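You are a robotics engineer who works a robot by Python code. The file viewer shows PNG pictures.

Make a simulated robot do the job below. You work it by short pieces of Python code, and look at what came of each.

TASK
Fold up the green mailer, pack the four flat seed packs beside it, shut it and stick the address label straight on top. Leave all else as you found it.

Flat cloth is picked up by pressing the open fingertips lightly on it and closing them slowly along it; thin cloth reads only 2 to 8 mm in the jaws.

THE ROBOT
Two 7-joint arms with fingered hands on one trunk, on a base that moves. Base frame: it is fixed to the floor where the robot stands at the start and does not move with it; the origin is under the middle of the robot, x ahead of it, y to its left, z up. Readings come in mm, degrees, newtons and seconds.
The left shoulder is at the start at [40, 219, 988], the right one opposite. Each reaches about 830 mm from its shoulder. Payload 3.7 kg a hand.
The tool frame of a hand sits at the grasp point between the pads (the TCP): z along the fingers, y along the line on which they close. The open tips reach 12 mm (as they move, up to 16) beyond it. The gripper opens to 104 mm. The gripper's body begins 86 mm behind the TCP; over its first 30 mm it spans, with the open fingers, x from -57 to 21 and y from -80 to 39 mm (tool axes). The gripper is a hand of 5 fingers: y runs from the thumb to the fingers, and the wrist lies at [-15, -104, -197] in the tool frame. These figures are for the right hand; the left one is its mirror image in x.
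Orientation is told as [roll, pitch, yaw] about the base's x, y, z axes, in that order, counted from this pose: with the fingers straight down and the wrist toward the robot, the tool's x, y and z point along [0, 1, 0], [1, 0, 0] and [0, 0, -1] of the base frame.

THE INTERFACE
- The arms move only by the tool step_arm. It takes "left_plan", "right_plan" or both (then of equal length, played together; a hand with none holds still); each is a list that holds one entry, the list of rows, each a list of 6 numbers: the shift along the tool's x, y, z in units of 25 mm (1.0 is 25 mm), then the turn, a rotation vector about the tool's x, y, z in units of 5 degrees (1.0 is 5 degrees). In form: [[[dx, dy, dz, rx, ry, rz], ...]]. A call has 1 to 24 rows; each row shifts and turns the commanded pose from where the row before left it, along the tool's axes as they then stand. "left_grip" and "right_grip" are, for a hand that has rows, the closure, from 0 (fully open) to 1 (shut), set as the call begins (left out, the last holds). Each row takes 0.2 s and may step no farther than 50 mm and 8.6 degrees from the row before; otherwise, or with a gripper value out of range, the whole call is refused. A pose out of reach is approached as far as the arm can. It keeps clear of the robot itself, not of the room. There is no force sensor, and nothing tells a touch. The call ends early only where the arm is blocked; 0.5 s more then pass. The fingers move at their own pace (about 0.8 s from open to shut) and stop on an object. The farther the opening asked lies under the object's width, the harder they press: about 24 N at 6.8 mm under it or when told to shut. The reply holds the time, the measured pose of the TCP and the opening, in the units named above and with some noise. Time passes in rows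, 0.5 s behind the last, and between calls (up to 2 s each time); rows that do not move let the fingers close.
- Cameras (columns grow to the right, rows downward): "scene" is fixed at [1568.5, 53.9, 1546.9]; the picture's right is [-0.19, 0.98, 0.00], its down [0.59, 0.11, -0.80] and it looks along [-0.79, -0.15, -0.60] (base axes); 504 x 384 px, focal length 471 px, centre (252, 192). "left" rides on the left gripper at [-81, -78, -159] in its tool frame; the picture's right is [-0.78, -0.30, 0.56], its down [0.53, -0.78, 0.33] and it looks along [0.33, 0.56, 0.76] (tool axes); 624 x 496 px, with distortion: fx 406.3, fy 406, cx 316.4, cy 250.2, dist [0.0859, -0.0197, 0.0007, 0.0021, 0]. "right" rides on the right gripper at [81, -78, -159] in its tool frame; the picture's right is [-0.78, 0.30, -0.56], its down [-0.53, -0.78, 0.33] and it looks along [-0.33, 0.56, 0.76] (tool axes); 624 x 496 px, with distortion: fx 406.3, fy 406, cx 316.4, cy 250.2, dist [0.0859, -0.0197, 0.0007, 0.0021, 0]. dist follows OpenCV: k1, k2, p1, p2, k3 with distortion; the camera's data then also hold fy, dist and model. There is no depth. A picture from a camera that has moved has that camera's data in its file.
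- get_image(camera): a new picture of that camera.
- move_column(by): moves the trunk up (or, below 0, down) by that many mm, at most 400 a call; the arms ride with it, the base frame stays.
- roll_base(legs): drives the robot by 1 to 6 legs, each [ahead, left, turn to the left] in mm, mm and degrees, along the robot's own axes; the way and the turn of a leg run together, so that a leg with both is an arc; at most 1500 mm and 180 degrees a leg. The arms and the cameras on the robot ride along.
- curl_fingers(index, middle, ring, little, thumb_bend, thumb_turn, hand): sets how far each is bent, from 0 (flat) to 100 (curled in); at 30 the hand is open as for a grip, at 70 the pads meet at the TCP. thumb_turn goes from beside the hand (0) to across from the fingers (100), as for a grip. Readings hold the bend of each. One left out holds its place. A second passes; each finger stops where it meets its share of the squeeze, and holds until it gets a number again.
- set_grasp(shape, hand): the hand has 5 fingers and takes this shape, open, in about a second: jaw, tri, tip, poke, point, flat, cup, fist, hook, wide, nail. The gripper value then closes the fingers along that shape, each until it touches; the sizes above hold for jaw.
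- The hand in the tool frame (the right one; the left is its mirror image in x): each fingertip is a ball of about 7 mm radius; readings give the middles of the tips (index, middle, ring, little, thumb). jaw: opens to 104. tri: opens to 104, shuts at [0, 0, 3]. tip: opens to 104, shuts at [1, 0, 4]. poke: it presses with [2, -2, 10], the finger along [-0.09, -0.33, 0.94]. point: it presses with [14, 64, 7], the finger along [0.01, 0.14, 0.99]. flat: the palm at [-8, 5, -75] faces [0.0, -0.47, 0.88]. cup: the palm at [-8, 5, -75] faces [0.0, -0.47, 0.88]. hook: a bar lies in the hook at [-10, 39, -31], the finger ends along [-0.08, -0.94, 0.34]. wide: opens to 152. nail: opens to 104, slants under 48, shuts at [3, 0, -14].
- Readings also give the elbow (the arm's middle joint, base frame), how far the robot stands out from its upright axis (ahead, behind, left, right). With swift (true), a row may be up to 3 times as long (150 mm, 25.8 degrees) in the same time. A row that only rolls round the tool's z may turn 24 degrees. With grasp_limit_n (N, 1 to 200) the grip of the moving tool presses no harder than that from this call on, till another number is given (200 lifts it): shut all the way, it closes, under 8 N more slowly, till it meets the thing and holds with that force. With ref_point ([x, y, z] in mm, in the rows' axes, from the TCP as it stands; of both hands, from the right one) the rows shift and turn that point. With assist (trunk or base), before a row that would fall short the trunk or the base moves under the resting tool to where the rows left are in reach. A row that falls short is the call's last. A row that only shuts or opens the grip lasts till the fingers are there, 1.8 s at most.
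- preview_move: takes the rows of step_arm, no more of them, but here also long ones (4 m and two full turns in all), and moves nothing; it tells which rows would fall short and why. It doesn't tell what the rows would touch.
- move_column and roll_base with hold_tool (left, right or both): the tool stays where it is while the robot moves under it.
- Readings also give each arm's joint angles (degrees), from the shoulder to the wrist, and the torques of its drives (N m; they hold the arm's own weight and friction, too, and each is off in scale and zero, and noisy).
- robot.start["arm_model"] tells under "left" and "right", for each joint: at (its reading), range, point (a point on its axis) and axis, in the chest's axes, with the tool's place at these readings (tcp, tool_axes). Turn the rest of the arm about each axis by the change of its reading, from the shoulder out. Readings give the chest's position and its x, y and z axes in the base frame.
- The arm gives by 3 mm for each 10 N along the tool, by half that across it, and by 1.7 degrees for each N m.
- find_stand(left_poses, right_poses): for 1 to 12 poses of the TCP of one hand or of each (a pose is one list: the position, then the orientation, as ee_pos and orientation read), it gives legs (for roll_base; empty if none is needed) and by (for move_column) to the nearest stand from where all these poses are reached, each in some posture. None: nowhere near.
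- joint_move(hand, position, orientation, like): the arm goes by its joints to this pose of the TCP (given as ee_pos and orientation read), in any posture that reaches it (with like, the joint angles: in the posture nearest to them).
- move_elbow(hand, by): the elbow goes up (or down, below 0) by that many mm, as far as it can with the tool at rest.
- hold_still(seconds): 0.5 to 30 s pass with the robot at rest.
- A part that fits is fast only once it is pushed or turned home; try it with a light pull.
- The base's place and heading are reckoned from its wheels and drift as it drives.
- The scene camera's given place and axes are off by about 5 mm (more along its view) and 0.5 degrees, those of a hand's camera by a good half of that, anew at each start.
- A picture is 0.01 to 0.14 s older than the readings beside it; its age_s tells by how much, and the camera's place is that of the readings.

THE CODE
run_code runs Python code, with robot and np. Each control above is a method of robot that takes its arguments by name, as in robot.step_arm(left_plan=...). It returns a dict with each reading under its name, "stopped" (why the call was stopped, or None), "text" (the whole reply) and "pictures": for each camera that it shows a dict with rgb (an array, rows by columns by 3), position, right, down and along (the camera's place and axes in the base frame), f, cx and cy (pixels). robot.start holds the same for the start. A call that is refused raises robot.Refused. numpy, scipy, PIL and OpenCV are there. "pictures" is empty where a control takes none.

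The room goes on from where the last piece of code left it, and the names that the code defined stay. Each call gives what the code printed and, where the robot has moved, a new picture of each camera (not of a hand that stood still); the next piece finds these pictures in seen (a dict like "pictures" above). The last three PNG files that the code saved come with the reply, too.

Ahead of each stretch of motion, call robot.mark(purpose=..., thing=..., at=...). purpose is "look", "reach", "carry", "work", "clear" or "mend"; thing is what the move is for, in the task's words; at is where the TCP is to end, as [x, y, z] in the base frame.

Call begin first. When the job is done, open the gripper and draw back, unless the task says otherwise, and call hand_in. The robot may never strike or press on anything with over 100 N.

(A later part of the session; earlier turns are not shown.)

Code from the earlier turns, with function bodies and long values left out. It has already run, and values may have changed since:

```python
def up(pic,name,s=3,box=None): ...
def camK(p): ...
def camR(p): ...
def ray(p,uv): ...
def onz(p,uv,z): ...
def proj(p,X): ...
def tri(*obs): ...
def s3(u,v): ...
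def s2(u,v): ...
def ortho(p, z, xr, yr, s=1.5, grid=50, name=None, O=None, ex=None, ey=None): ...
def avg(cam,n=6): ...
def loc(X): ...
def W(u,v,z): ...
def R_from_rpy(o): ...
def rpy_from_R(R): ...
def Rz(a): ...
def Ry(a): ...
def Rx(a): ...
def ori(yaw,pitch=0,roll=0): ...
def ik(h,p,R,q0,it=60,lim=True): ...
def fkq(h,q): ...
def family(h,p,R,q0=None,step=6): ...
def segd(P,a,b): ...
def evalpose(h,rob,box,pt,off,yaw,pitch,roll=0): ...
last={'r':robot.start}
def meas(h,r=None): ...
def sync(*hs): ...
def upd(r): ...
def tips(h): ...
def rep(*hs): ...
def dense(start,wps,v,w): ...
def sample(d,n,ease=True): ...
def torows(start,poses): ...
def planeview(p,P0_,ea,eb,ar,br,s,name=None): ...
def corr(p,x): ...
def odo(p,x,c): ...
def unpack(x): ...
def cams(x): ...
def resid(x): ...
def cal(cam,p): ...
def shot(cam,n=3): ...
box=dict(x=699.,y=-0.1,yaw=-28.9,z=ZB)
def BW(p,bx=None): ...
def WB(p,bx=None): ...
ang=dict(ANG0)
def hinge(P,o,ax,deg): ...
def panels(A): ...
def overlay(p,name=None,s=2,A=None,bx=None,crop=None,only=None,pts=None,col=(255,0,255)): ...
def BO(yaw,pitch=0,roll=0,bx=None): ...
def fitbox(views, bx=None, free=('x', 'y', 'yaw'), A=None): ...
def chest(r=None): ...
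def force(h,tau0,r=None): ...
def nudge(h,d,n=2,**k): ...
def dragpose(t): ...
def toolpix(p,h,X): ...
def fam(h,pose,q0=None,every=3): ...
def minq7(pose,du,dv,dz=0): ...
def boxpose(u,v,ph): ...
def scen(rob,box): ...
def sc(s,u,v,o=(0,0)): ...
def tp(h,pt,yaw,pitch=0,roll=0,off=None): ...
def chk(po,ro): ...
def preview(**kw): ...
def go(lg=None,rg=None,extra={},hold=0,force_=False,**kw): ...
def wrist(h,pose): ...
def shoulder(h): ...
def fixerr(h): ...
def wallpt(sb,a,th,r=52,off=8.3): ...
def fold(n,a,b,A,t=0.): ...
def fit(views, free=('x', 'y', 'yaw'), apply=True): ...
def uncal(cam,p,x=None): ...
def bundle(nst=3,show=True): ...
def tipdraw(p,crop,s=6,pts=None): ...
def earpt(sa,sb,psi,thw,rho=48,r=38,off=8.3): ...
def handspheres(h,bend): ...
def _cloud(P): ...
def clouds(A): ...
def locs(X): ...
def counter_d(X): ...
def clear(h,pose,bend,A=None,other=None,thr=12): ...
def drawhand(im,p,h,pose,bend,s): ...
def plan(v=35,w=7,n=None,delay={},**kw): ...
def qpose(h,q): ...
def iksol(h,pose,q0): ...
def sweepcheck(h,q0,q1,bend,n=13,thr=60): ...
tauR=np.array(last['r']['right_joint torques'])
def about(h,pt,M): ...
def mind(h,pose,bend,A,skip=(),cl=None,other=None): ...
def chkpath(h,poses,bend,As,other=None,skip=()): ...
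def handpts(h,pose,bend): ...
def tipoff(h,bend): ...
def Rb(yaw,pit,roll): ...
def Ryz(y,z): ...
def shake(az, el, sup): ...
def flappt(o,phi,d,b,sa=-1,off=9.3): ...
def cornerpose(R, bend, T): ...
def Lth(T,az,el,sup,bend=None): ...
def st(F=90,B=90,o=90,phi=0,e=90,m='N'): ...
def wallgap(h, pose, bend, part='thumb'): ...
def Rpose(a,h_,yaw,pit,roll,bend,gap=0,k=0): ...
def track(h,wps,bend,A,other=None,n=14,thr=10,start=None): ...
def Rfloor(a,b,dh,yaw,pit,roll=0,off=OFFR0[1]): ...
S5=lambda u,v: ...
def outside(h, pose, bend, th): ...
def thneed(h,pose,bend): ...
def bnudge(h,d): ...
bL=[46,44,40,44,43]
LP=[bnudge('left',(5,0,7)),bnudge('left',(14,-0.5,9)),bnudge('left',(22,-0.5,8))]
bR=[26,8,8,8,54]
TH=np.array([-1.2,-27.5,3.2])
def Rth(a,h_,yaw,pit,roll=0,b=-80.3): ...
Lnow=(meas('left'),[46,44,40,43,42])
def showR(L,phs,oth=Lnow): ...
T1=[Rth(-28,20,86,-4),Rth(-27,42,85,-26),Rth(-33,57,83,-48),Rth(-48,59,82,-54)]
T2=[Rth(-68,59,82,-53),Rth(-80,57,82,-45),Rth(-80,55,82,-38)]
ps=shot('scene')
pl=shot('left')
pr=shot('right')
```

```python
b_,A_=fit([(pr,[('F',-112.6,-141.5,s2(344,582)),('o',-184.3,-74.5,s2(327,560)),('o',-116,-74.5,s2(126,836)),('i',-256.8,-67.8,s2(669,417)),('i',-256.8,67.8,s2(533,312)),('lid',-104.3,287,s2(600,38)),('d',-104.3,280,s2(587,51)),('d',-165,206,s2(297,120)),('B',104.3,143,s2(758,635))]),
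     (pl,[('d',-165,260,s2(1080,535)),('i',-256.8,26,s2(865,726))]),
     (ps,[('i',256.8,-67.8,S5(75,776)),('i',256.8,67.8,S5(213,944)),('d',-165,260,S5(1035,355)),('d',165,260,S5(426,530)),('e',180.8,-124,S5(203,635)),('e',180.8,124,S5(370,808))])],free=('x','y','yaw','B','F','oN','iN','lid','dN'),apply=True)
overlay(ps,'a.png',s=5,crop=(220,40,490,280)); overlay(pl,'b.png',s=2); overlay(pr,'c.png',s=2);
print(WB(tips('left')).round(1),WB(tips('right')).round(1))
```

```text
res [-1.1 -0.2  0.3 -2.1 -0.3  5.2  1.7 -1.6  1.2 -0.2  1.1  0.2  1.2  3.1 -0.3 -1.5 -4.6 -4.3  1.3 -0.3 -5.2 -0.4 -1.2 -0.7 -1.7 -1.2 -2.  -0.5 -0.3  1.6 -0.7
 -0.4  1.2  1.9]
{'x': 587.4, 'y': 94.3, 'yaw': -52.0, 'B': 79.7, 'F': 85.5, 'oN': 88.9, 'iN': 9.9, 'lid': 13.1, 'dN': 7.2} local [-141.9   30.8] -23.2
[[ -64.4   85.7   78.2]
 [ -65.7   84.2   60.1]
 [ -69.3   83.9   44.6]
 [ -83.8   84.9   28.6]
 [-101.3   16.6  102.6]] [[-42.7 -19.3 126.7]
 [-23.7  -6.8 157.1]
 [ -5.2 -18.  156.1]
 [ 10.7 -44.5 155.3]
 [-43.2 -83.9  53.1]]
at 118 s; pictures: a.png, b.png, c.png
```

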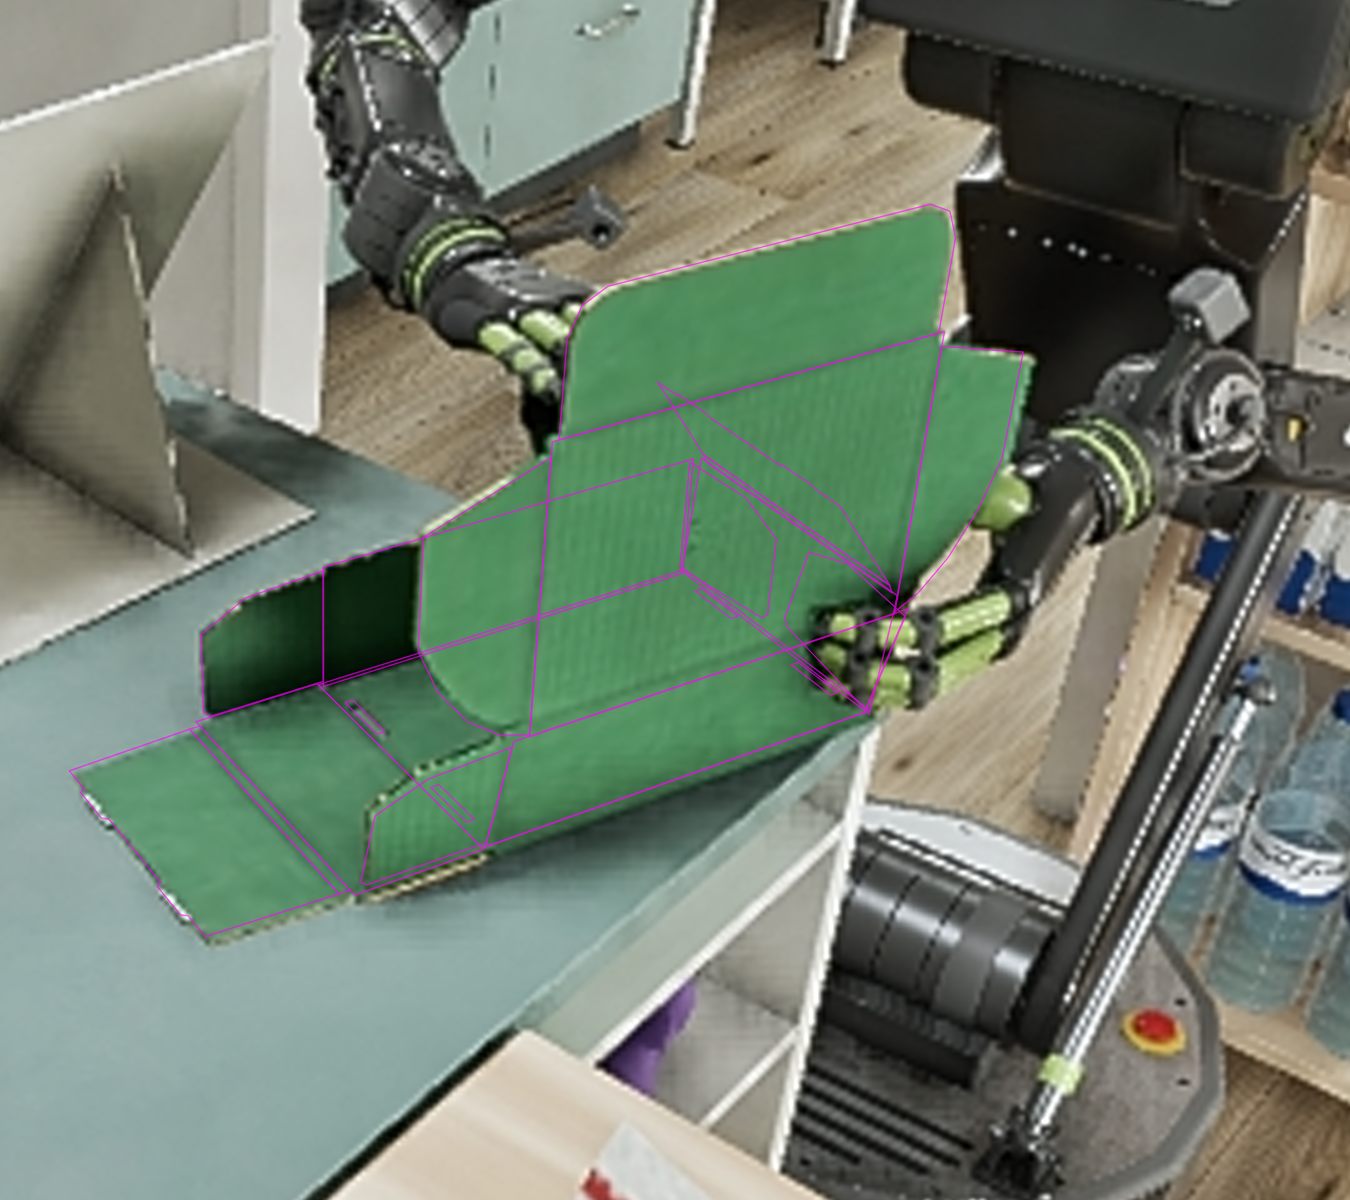

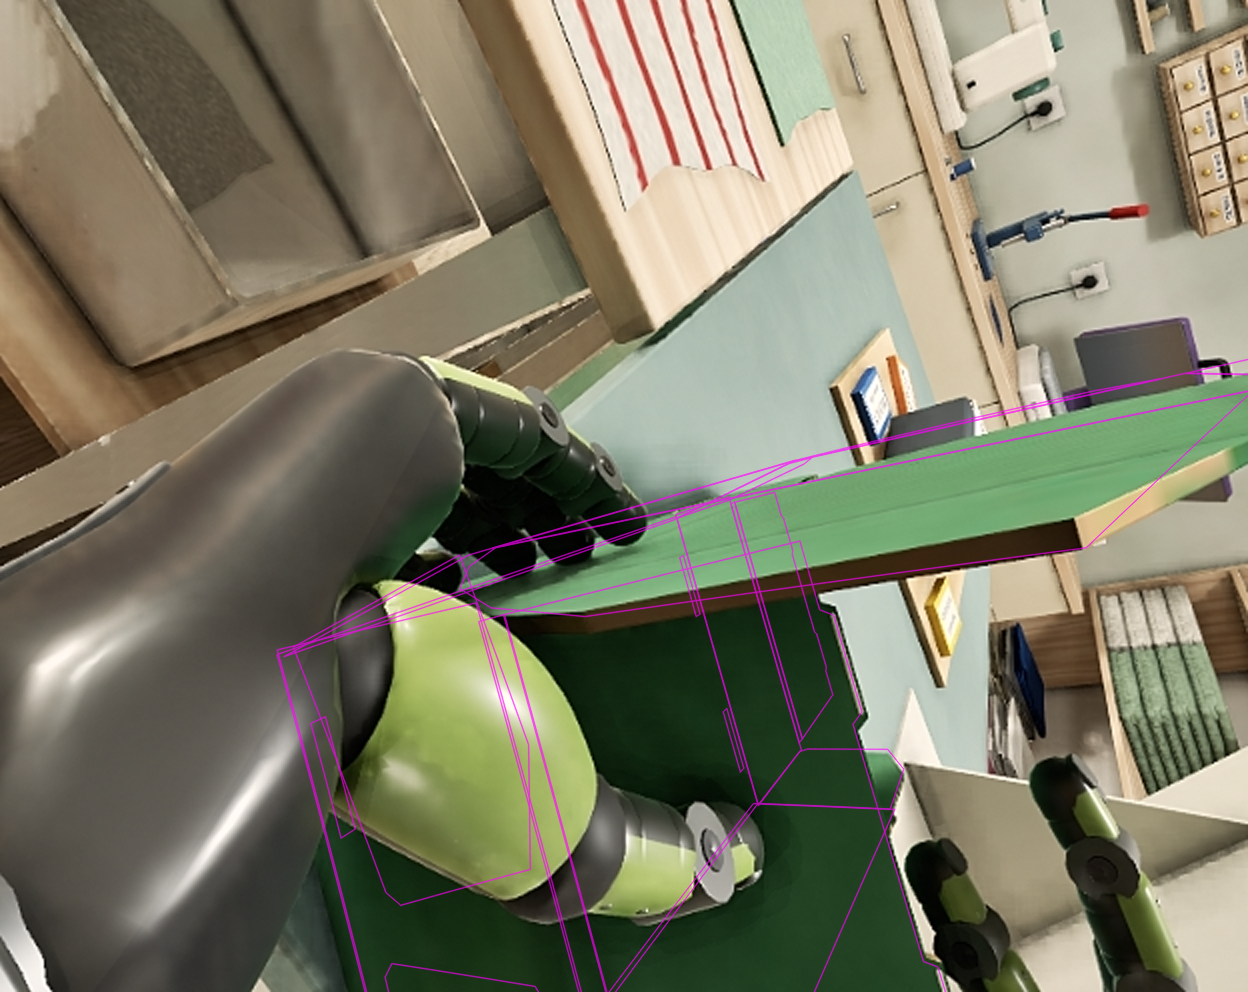

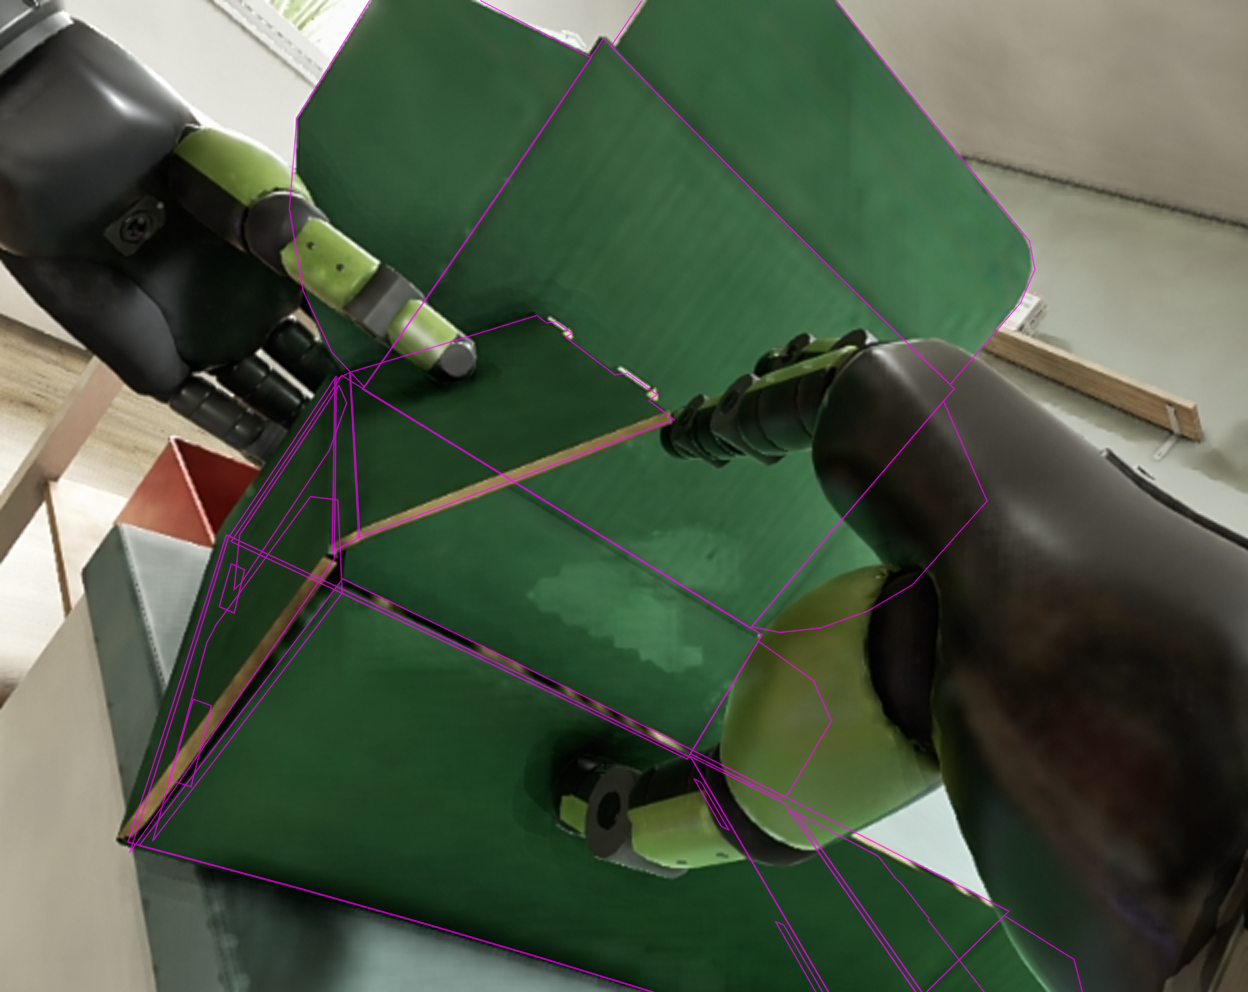

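```python
ang.update(B=87,lid=3)
TH=np.array([-2.9,-34.7,3.]); IX=np.array([6,62.8,.5]); bR=[26,8,8,8,48]
def Rix(a,h_,Th,yaw=84,roll=0,b=-81.5):
    # right index tip at (a,h_), thumb tip at height Th on the front wall
    f=lambda p: (BO(yaw,p,roll)@(IX-TH))[2]-(h_-Th)
    from scipy.optimize import brentq
    p=brentq(f,-85,45); R=BO(yaw,p,roll); d=Rz(-box['yaw'])@R@(IX-TH)
    return (BW((a-d[0],b,Th))-R@TH,R)
def ipt(ph,d,off=8.3):
    r_=min(90,ph*.6); return fold('i',-(190+d),0,{**ang,'oN':90,'rN':r_,'iN':ph-r_},-1.2-off)
Lnow=(meas('left'),[46,44,40,43,42])
T2=[Rix(-55,141,59),Rix(-76,141,59),Rix(-85,130,58),Rix(*ipt(42,54)[[0,2]],57),Rix(*ipt(58,52)[[0,2]],55)]
for po in T2: print(WB(po[0]+po[1]@IX).round(),WB(po[0]+po[1]@TH).round(),clear('right',po,bR,ang,Lnow,thr=10))
robot.mark(purpose='work',thing='near inner wall of the green mailer',at=[float(x) for x in T2[-1][0]])
go(right=T2,v=14,w=4)
rep('left','right'); print(WB(tips('left')).round(1),WB(tips('right')).round(1),last['r']['right_fingertips'])
ps=shot('scene'); pl=shot('left'); pr=shot('right'); ang.update(oN=90,rN=35,iN=23,F=89)
overlay(ps,'a.png',s=5,crop=(220,40,490,280)); overlay(pl,'b.png',s=2); overlay(pr,'c.png',s=2);
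```

```text
[-55. -28. 141.] [-52. -81.  59.] ['thumb2~F -7']
[-76. -28. 141.] [-73. -81.  59.] ['index3~iN 7', 'thumb2~F -7']
[-85. -15. 130.] [-83. -81.  58.] ['index3~iN 4', 'thumb2~F -6']
[-83.  -6. 119.] [-82. -82.  57.] ['index3~iN -4', 'thumb2~F -6', 'index3~other thumb2 20']
[-72.   1. 107.] [-72. -82.  55.] ['index2~iN -9', 'thumb2~F -6', 'index3~other thumb2 18']
left P [578.9 192.8 948.3] err [ 2.3 -2.  -1.1] [ 0.2 -0.1  0.3] gap 64.0 bend [46.0, 44.0, 40.0, 44.0, 43.0, 99.0] 
   q [5.4, 19.8, -26.1, 112.2, -9.9, -33.5, 136.2] elbow [295.0, 616.8, 901.3]
right P [500.6 117.3 938.7] err [-0.8 -0.9 -0. ] [0.3 0.1 0.1] gap 87.4 bend [23.0, 8.0, 8.0, 8.0, 37.0, 100.0] 
   q [85.0, 43.5, -110.8, 102.8, 119.1, 1.1, -38.3] elbow [107.5, -125.0, 1175.6]
t 120.3 chest [69.9, 379.1, 1201.7] base [66.9, 381.3, -29.1]
[[-62.6  85.6  78.2]
 [-63.8  84.2  60. ]
 [-67.3  83.9  44.6]
 [-82.6  83.   29. ]
 [-98.5  18.5  99.8]] [[-72.2   3.8 112.8]
 [-52.4  21.2 132.3]
 [-33.4  10.9 133.6]
 [-16.3 -14.2 139.5]
 [-72.8 -81.7  55.5]] [[6.8, 68.8, -2.1], [-11.0, 95.5, -8.9], [-30.9, 89.1, -14.4], [-50.5, 72.3, -31.5], [-1.6, -33.7, 2.9]]
at 121 s; pictures: scene, right, a.png, b.png, c.png
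```

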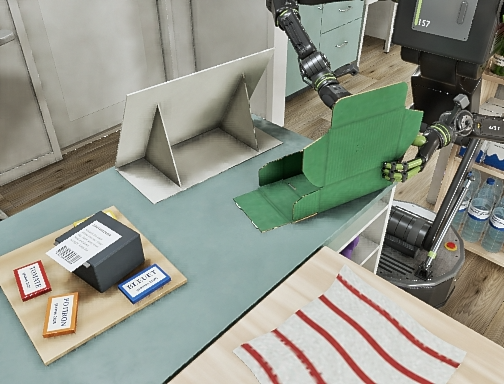

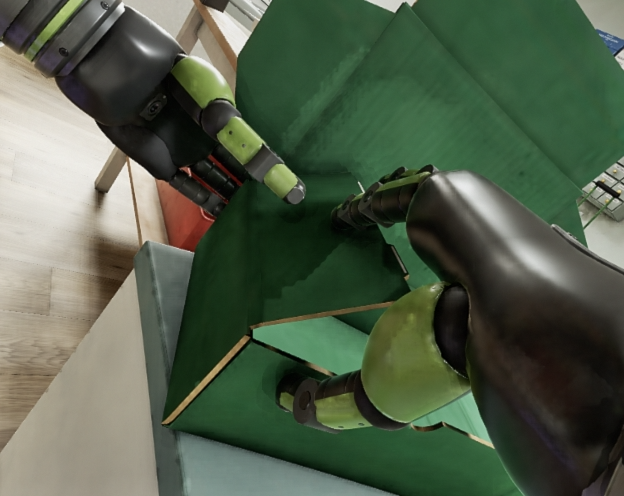

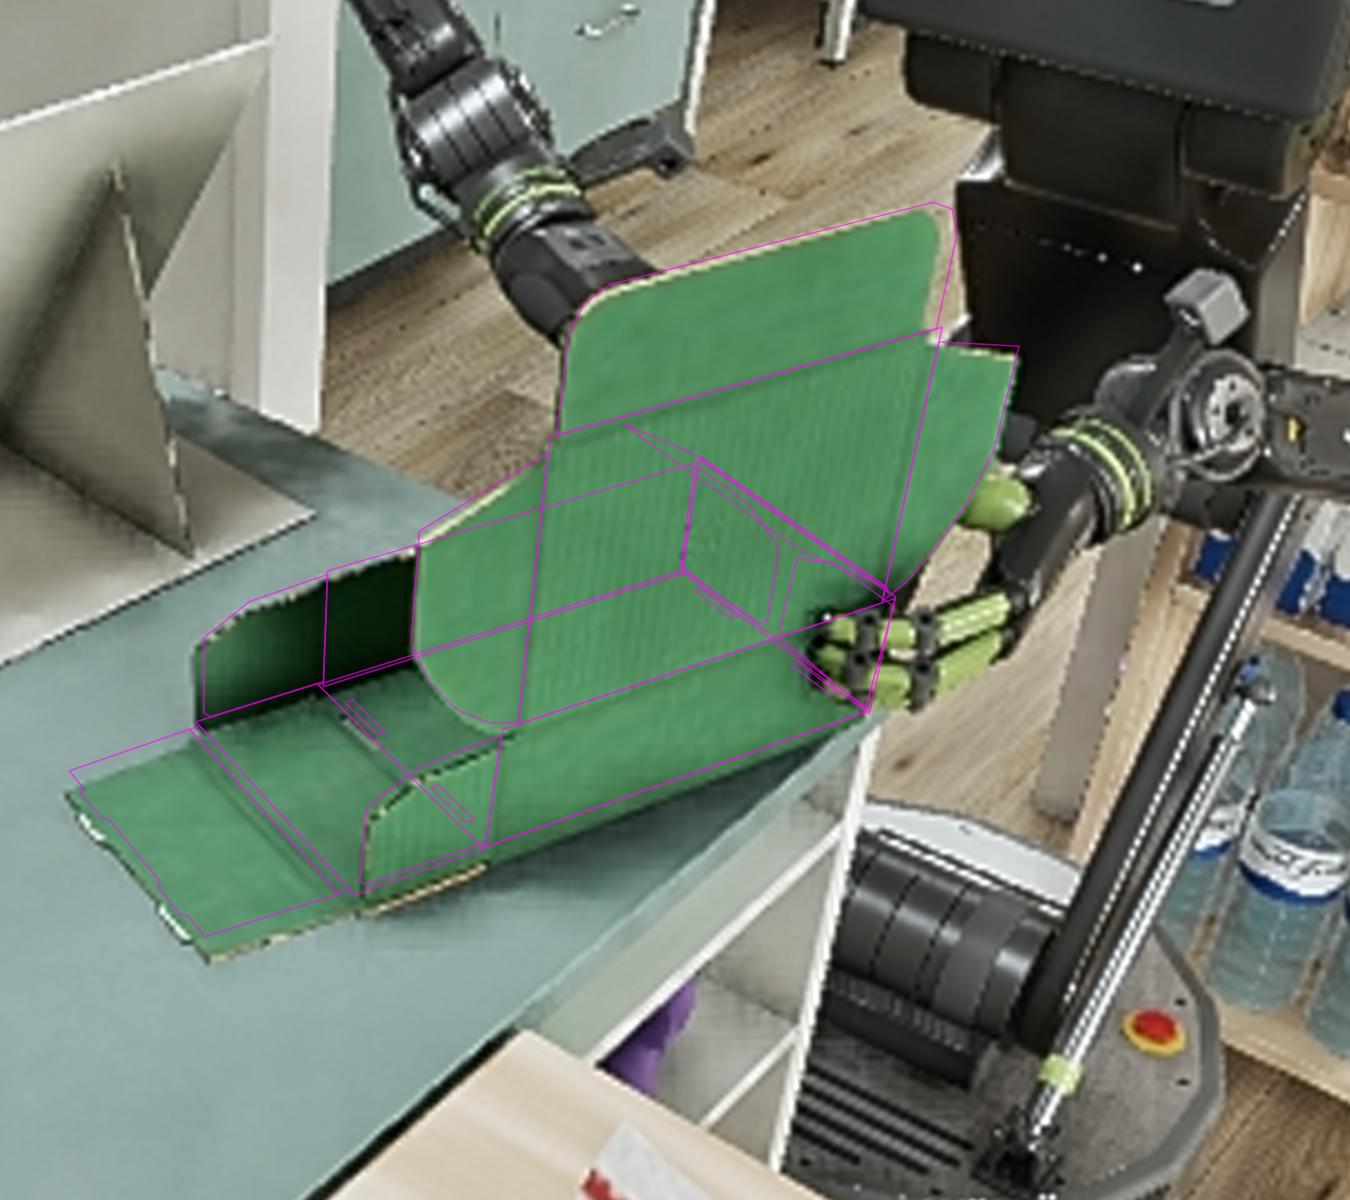

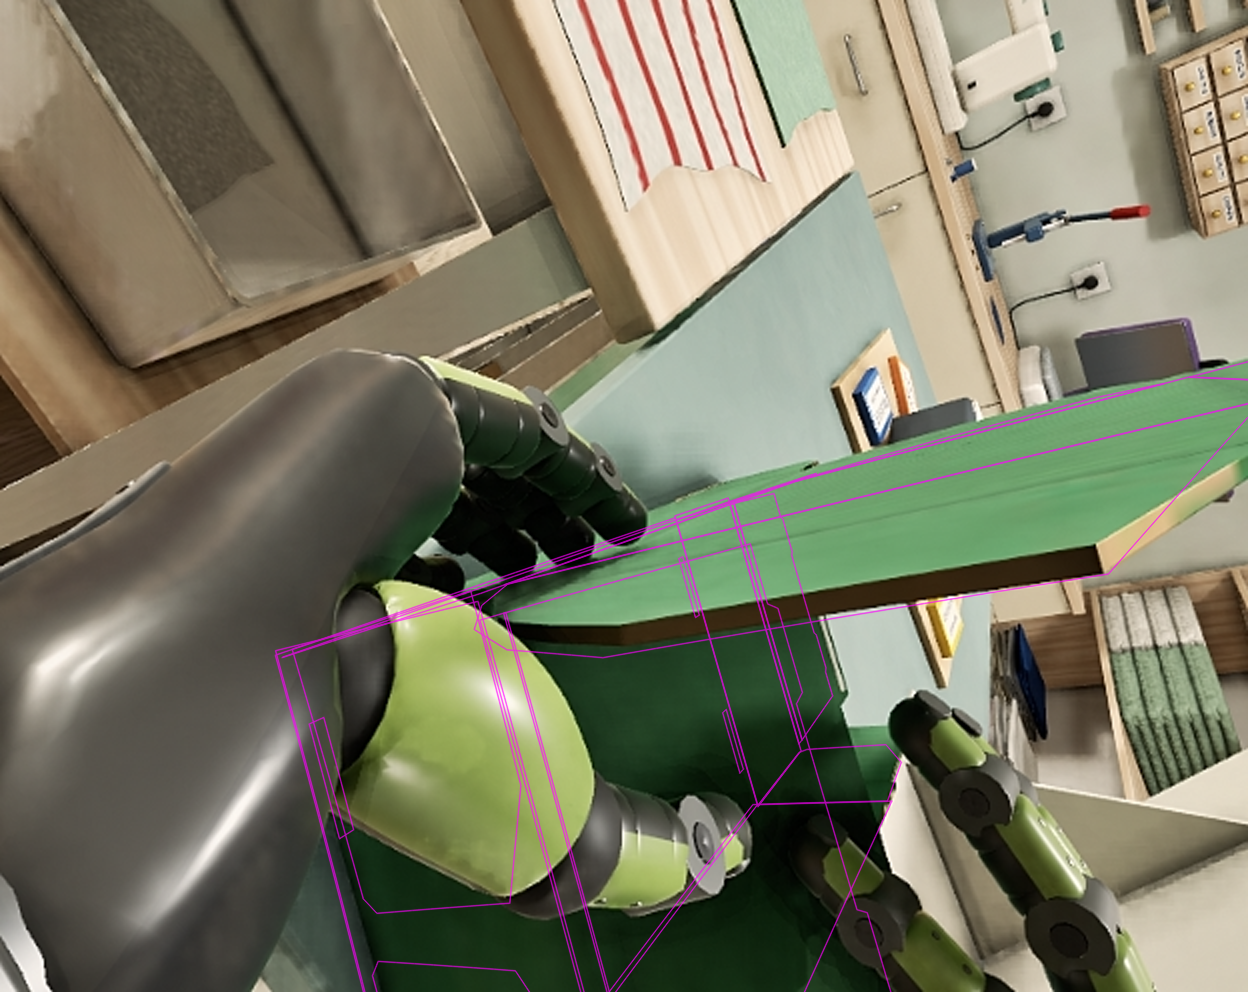

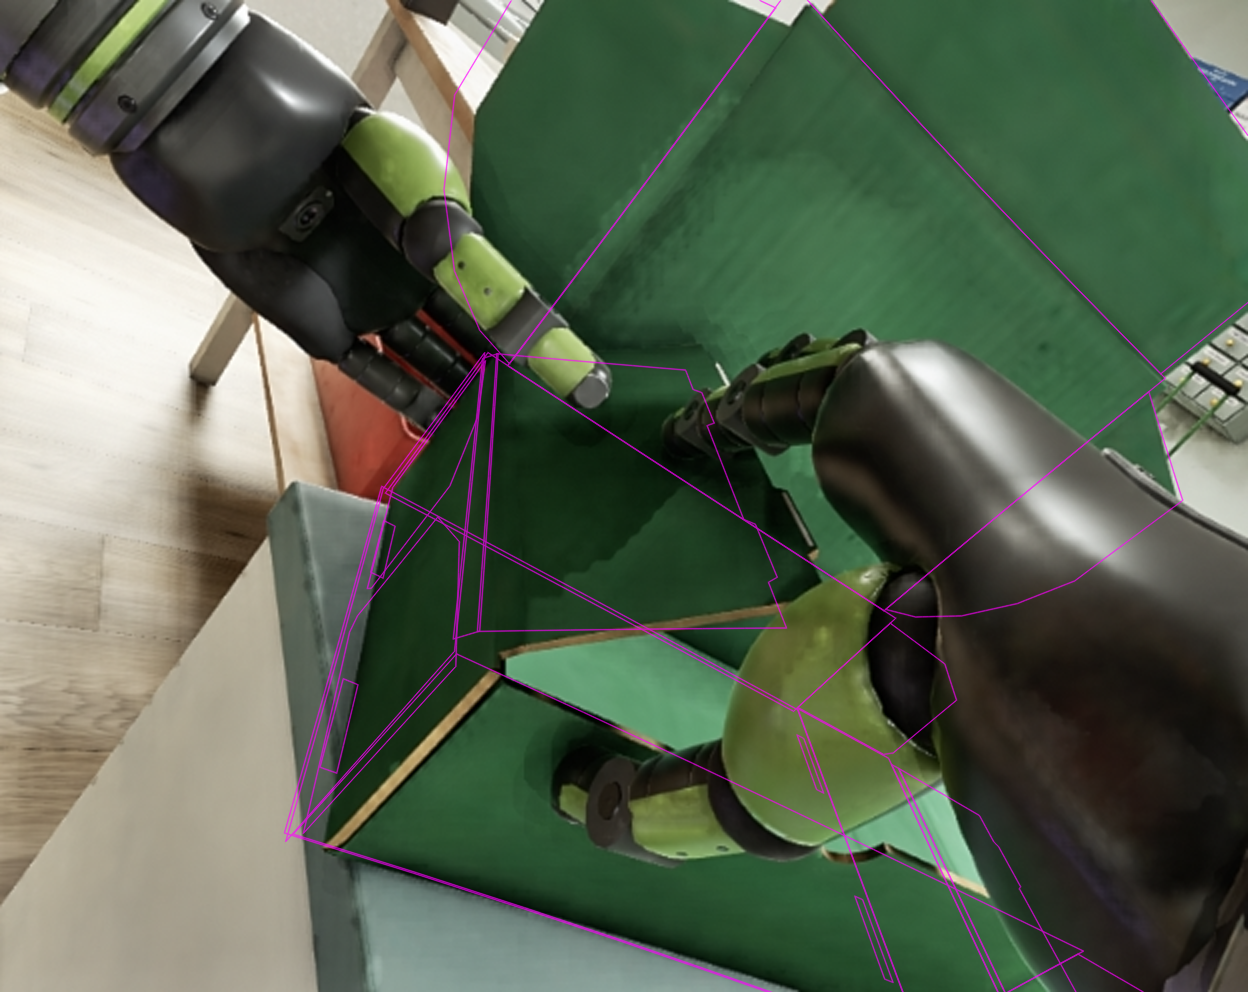

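```python
b_,A_=fit([(pr,[('F',-112.6,-141.5,s2(508,680)),('o',-184.3,-74.5,s2(497,674)),('o',-116,-74.5,s2(330,846)),('i',-259.5,-50,s2(816,553)),('i',-256.8,67.8,s2(703,342)),('d',-104.3,280,s2(789,27)),('d',-165,206,s2(476,115))]),
     (pl,[('d',-165,260,s2(1100,560))]),
     (ps,[('i',256.8,-67.8,S5(65,793)),('i',256.8,67.8,S5(208,964)),('d',-165,260,S5(1020,358)),('d',165,260,S5(420,546)),('e',180.8,-124,S5(196,648)),('e',180.8,124,S5(366,822))])],free=('x','y','yaw','F','oN','iN','lid','dN'),apply=True)
print(WB(tips('left')).round(1),WB(tips('right')).round(1))
offLn=np.array(last['r']['left_fingertips'])
def Lc(T,az,el,sup,bmin=83.5,off=None):
    off=offLn if off is None else off; R=shake(az,el,sup); P=BW((T[0],0,T[1]))-R@off[4]; tb=WB(P+off@R.T); m=tb[:4,2]>15
    return (P+Rz(box['yaw'])@[0,bmin-tb[:4,1][m].min(),0],R)
Rm=Rz(-box['yaw'])@meas('left')[1]; print('az,el',np.degrees(np.arctan2(Rm[1,2],Rm[0,2])),np.degrees(np.arcsin(Rm[2,2])))
bL=[46,44,40,44,43]
LR=[Lc((-122,98),-30,1,18),Lc((-131,80),-31,3,11),Lc((-128,62),-32,5,4),Lc((-124.5,54),-32,6,0)]
for po in LR: print(WB(po[0]+offLn@po[1].T).round().tolist(),clear('left',po,bL,ang,thr=6))
overlay(ps,'a.png',s=5,crop=(220,40,490,280)); overlay(pr,'c.png',s=2);
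```

```text
res [-1.3 -0.   1.2 -1.9  1.   2.3 -0.5 -1.5 -0.3  2.2  1.  -1.1 -0.4 -1.8  3.4 -0.6 -1.2  0.1 -0.8 -0.8 -2.6 -1.8 -0.5  0.  -1.1  1.   0.2  0.7]
{'x': 596.5, 'y': 89.4, 'yaw': -50.2, 'F': 88.7, 'oN': 90.0, 'iN': 13.5, 'lid': 3.5, 'dN': 6.1} local [-131.6   30.8] -21.4
[[ -69.3   83.8   78.2]
 [ -70.6   82.4   60. ]
 [ -74.1   82.3   44.6]
 [ -89.3   81.9   29. ]
 [-107.4   17.9   99.8]] [[-81.6   2.4 112.8]
 [-61.2  19.2 132.3]
 [-42.6   8.2 133.6]
 [-26.3 -17.4 139.5]
 [-85.  -83.1  55.5]]
az,el -29.80916561374812 -0.18805758115514665
[[-83.0, 85.0, 79.0], [-84.0, 83.0, 61.0], [-87.0, 84.0, 45.0], [-101.0, 84.0, 29.0], [-122.0, 18.0, 98.0]] ['little3~oN 4', 'middle3~B -4', 'little3~eBN 3', 'index3~lid -3']
[[-90.0, 84.0, 70.0], [-89.0, 84.0, 52.0], [-90.0, 86.0, 37.0], [-103.0, 87.0, 19.0], [-131.0, 17.0, 80.0]] ['little3~oN 6', 'middle3~B -4', 'little3~eBN 4', 'index3~lid -4']
[[-86.0, 84.0, 62.0], [-83.0, 86.0, 44.0], [-83.0, 88.0, 29.0], [-95.0, 92.0, 10.0], [-128.0, 17.0, 62.0]] ['thumb2~oN 3', 'thumb2~rN 4', 'index3~B -4', 'thumb2~eBN 5', 'index3~lid -1']
[[-83.0, 84.0, 60.0], [-79.0, 86.0, 42.0], [-78.0, 90.0, 27.0], [-89.0, 94.0, 8.0], [-124.0, 16.0, 54.0]] ['thumb2~oN -1', 'index3~B -3', 'thumb2~eBN 1', 'index3~lid 1']
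at 121 s; pictures: a.png, c.png
```

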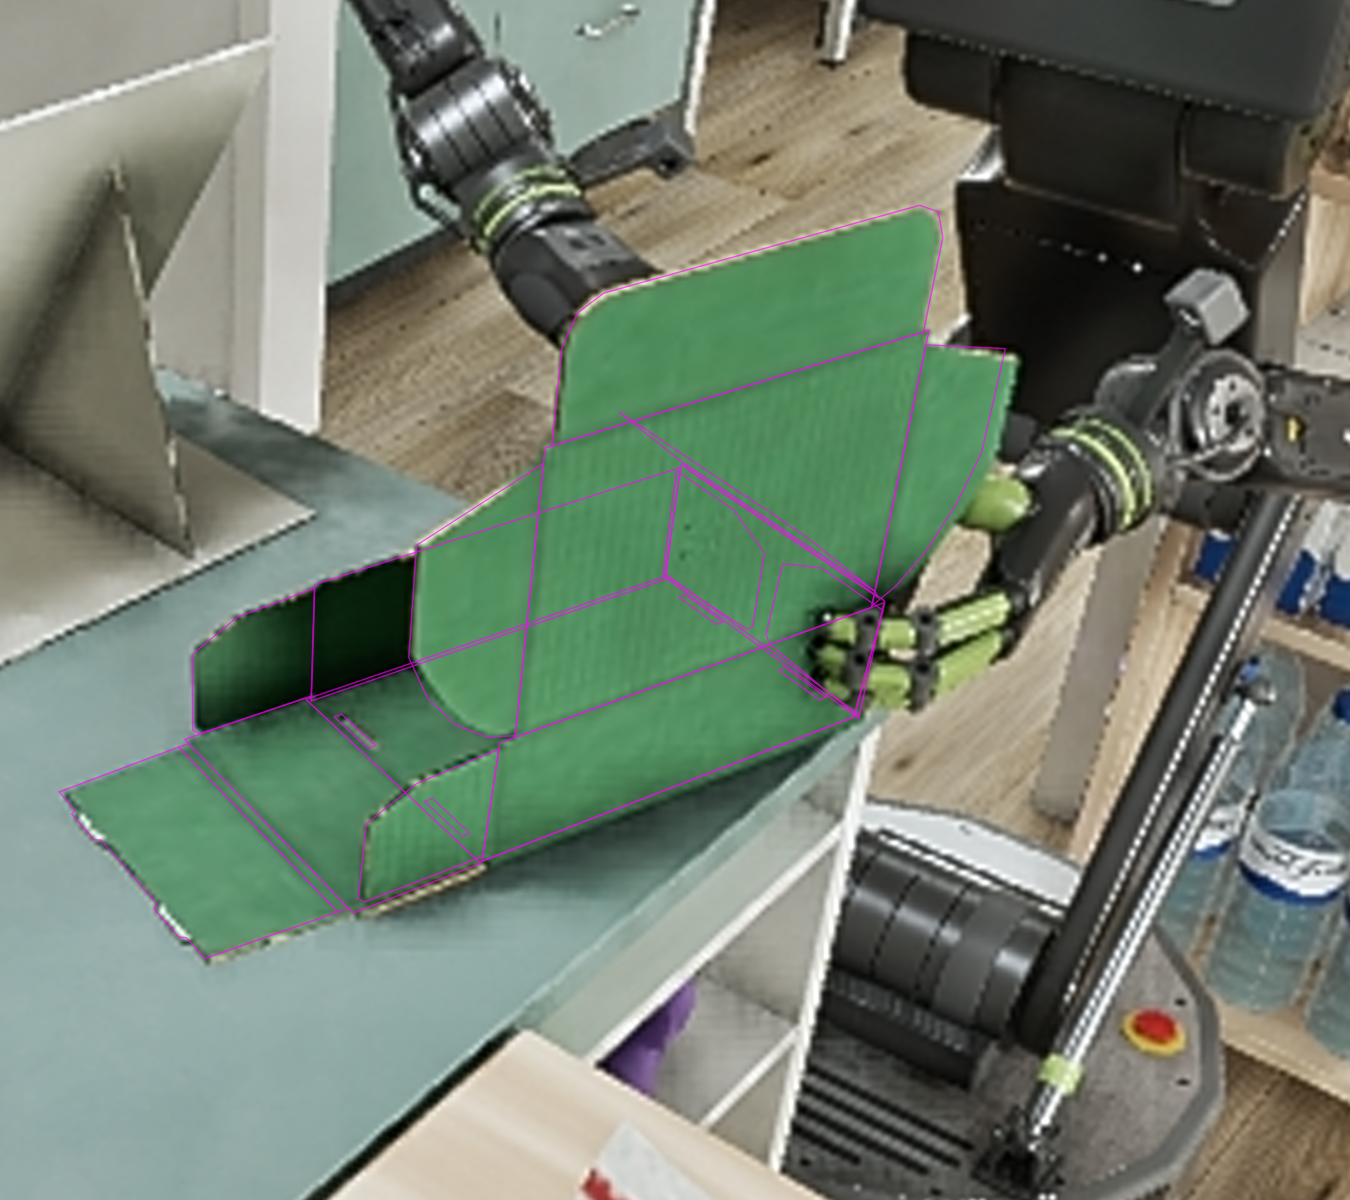

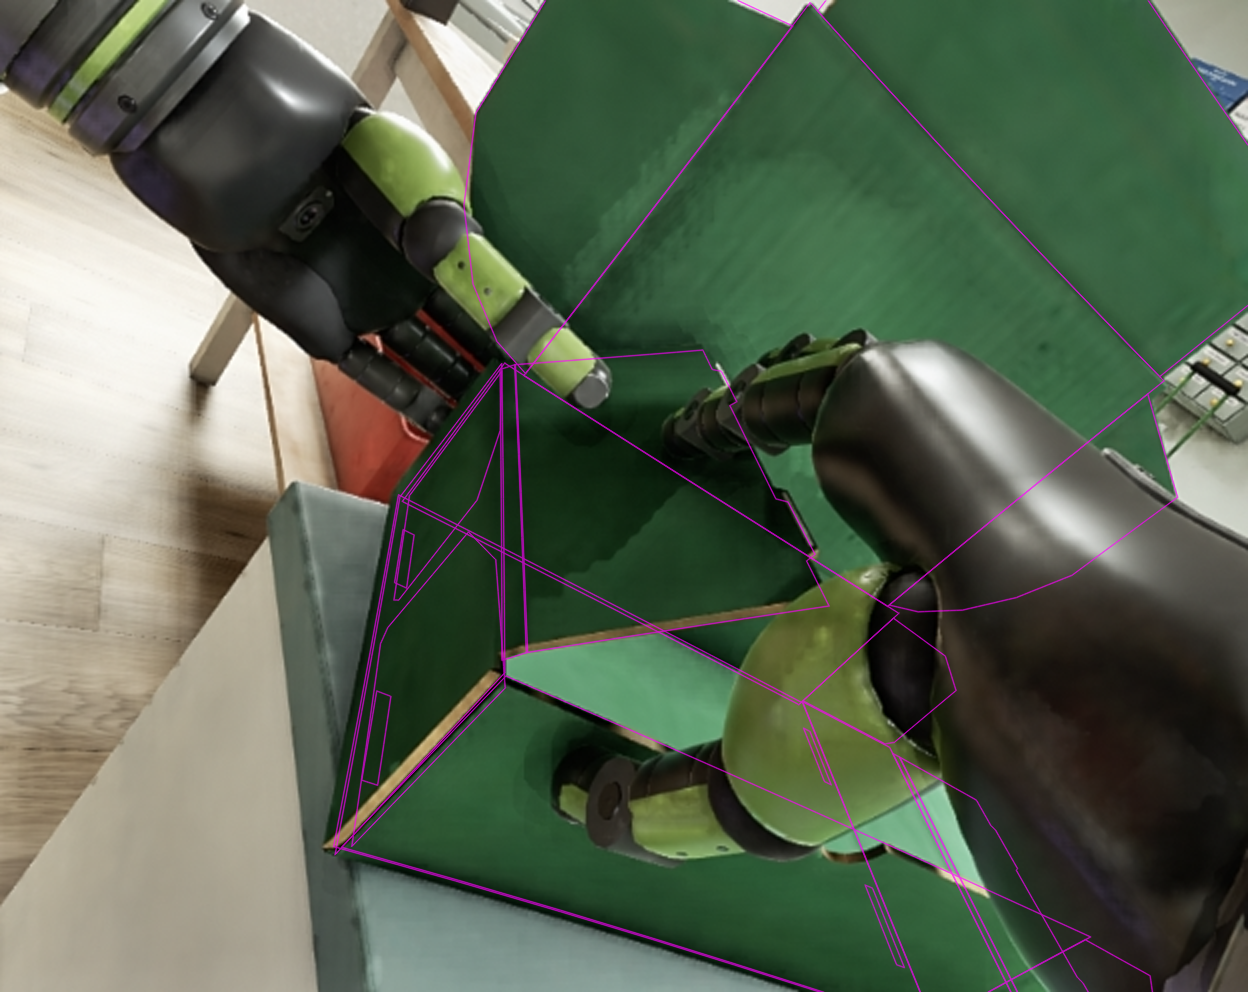

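```python
sync()
TH=np.array([-1.6,-33.7,2.9]); IX=np.array([6.8,68.8,-2.1])
LR=[Lc((-122,98),-30,1,18,82.3),Lc((-131,80),-31,3,11,82.3),Lc((-128,62),-32,5,4,82.3),Lc((-124,54),-32,6,0,82.3)]
T3=[Rix(*ipt(62,50)[[0,2]],54,b=-82.5),Rix(*ipt(80,48)[[0,2]],52,b=-82.5)]
robot.mark(purpose='work',thing='near inner wall of the green mailer',at=[float(x) for x in T3[-1][0]])
go(right=T3,left=LR,n=8)
rep('left','right'); print(WB(tips('left')).round(1),WB(tips('right')).round(1),last['r']['right_fingertips'])
ps=shot('scene'); pl=shot('left'); pr=shot('right'); ang.update(oN=90,rN=50,iN=30)
overlay(ps,'a.png',s=5,crop=(220,40,490,280)); overlay(pl,'b.png',s=2); overlay(pr,'c.png',s=2);
```

```text
left P [568.7 204.9 917.2] err [-0.6  2.3  1. ] [ 0.1  0.5 -0.2] gap 64.4 bend [46.0, 44.0, 41.0, 45.0, 43.0, 99.0] 
   q [-4.1, 7.7, -14.2, 99.4, -29.1, 1.2, 129.4] elbow [224.7, 587.6, 885.6]
right P [514.2 104.6 928.8] err [-1.3 -1.8  0.3] [-0.3  0.  -0.3] gap 86.4 bend [23.0, 8.0, 8.0, 8.0, 37.0, 100.0] 
   q [97.9, 33.7, -123.3, 95.6, 120.9, -6.6, -28.9] elbow [155.8, -102.4, 1229.6]
t 123.5 chest [70.0, 379.0, 1201.7] base [66.9, 381.3, -29.1]
[[ -83.    84.1   59.7]
 [ -81.1   84.6   43. ]
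 [ -80.2   89.7   27.1]
 [ -90.9   91.7   10.5]
 [-126.3   16.3   55.3]] [[-62.7  10.3  87.2]
 [-43.9  33.  103.2]
 [-25.   23.1 106.6]
 [ -7.9  -0.2 117.8]
 [-67.2 -84.   52.2]] [[5.3, 67.2, -1.2], [-11.0, 95.5, -8.9], [-30.9, 89.1, -14.4], [-50.5, 72.3, -31.5], [-0.5, -33.2, 3.3]]
at 124 s; pictures: scene, right, left, a.png, b.png, c.png
```

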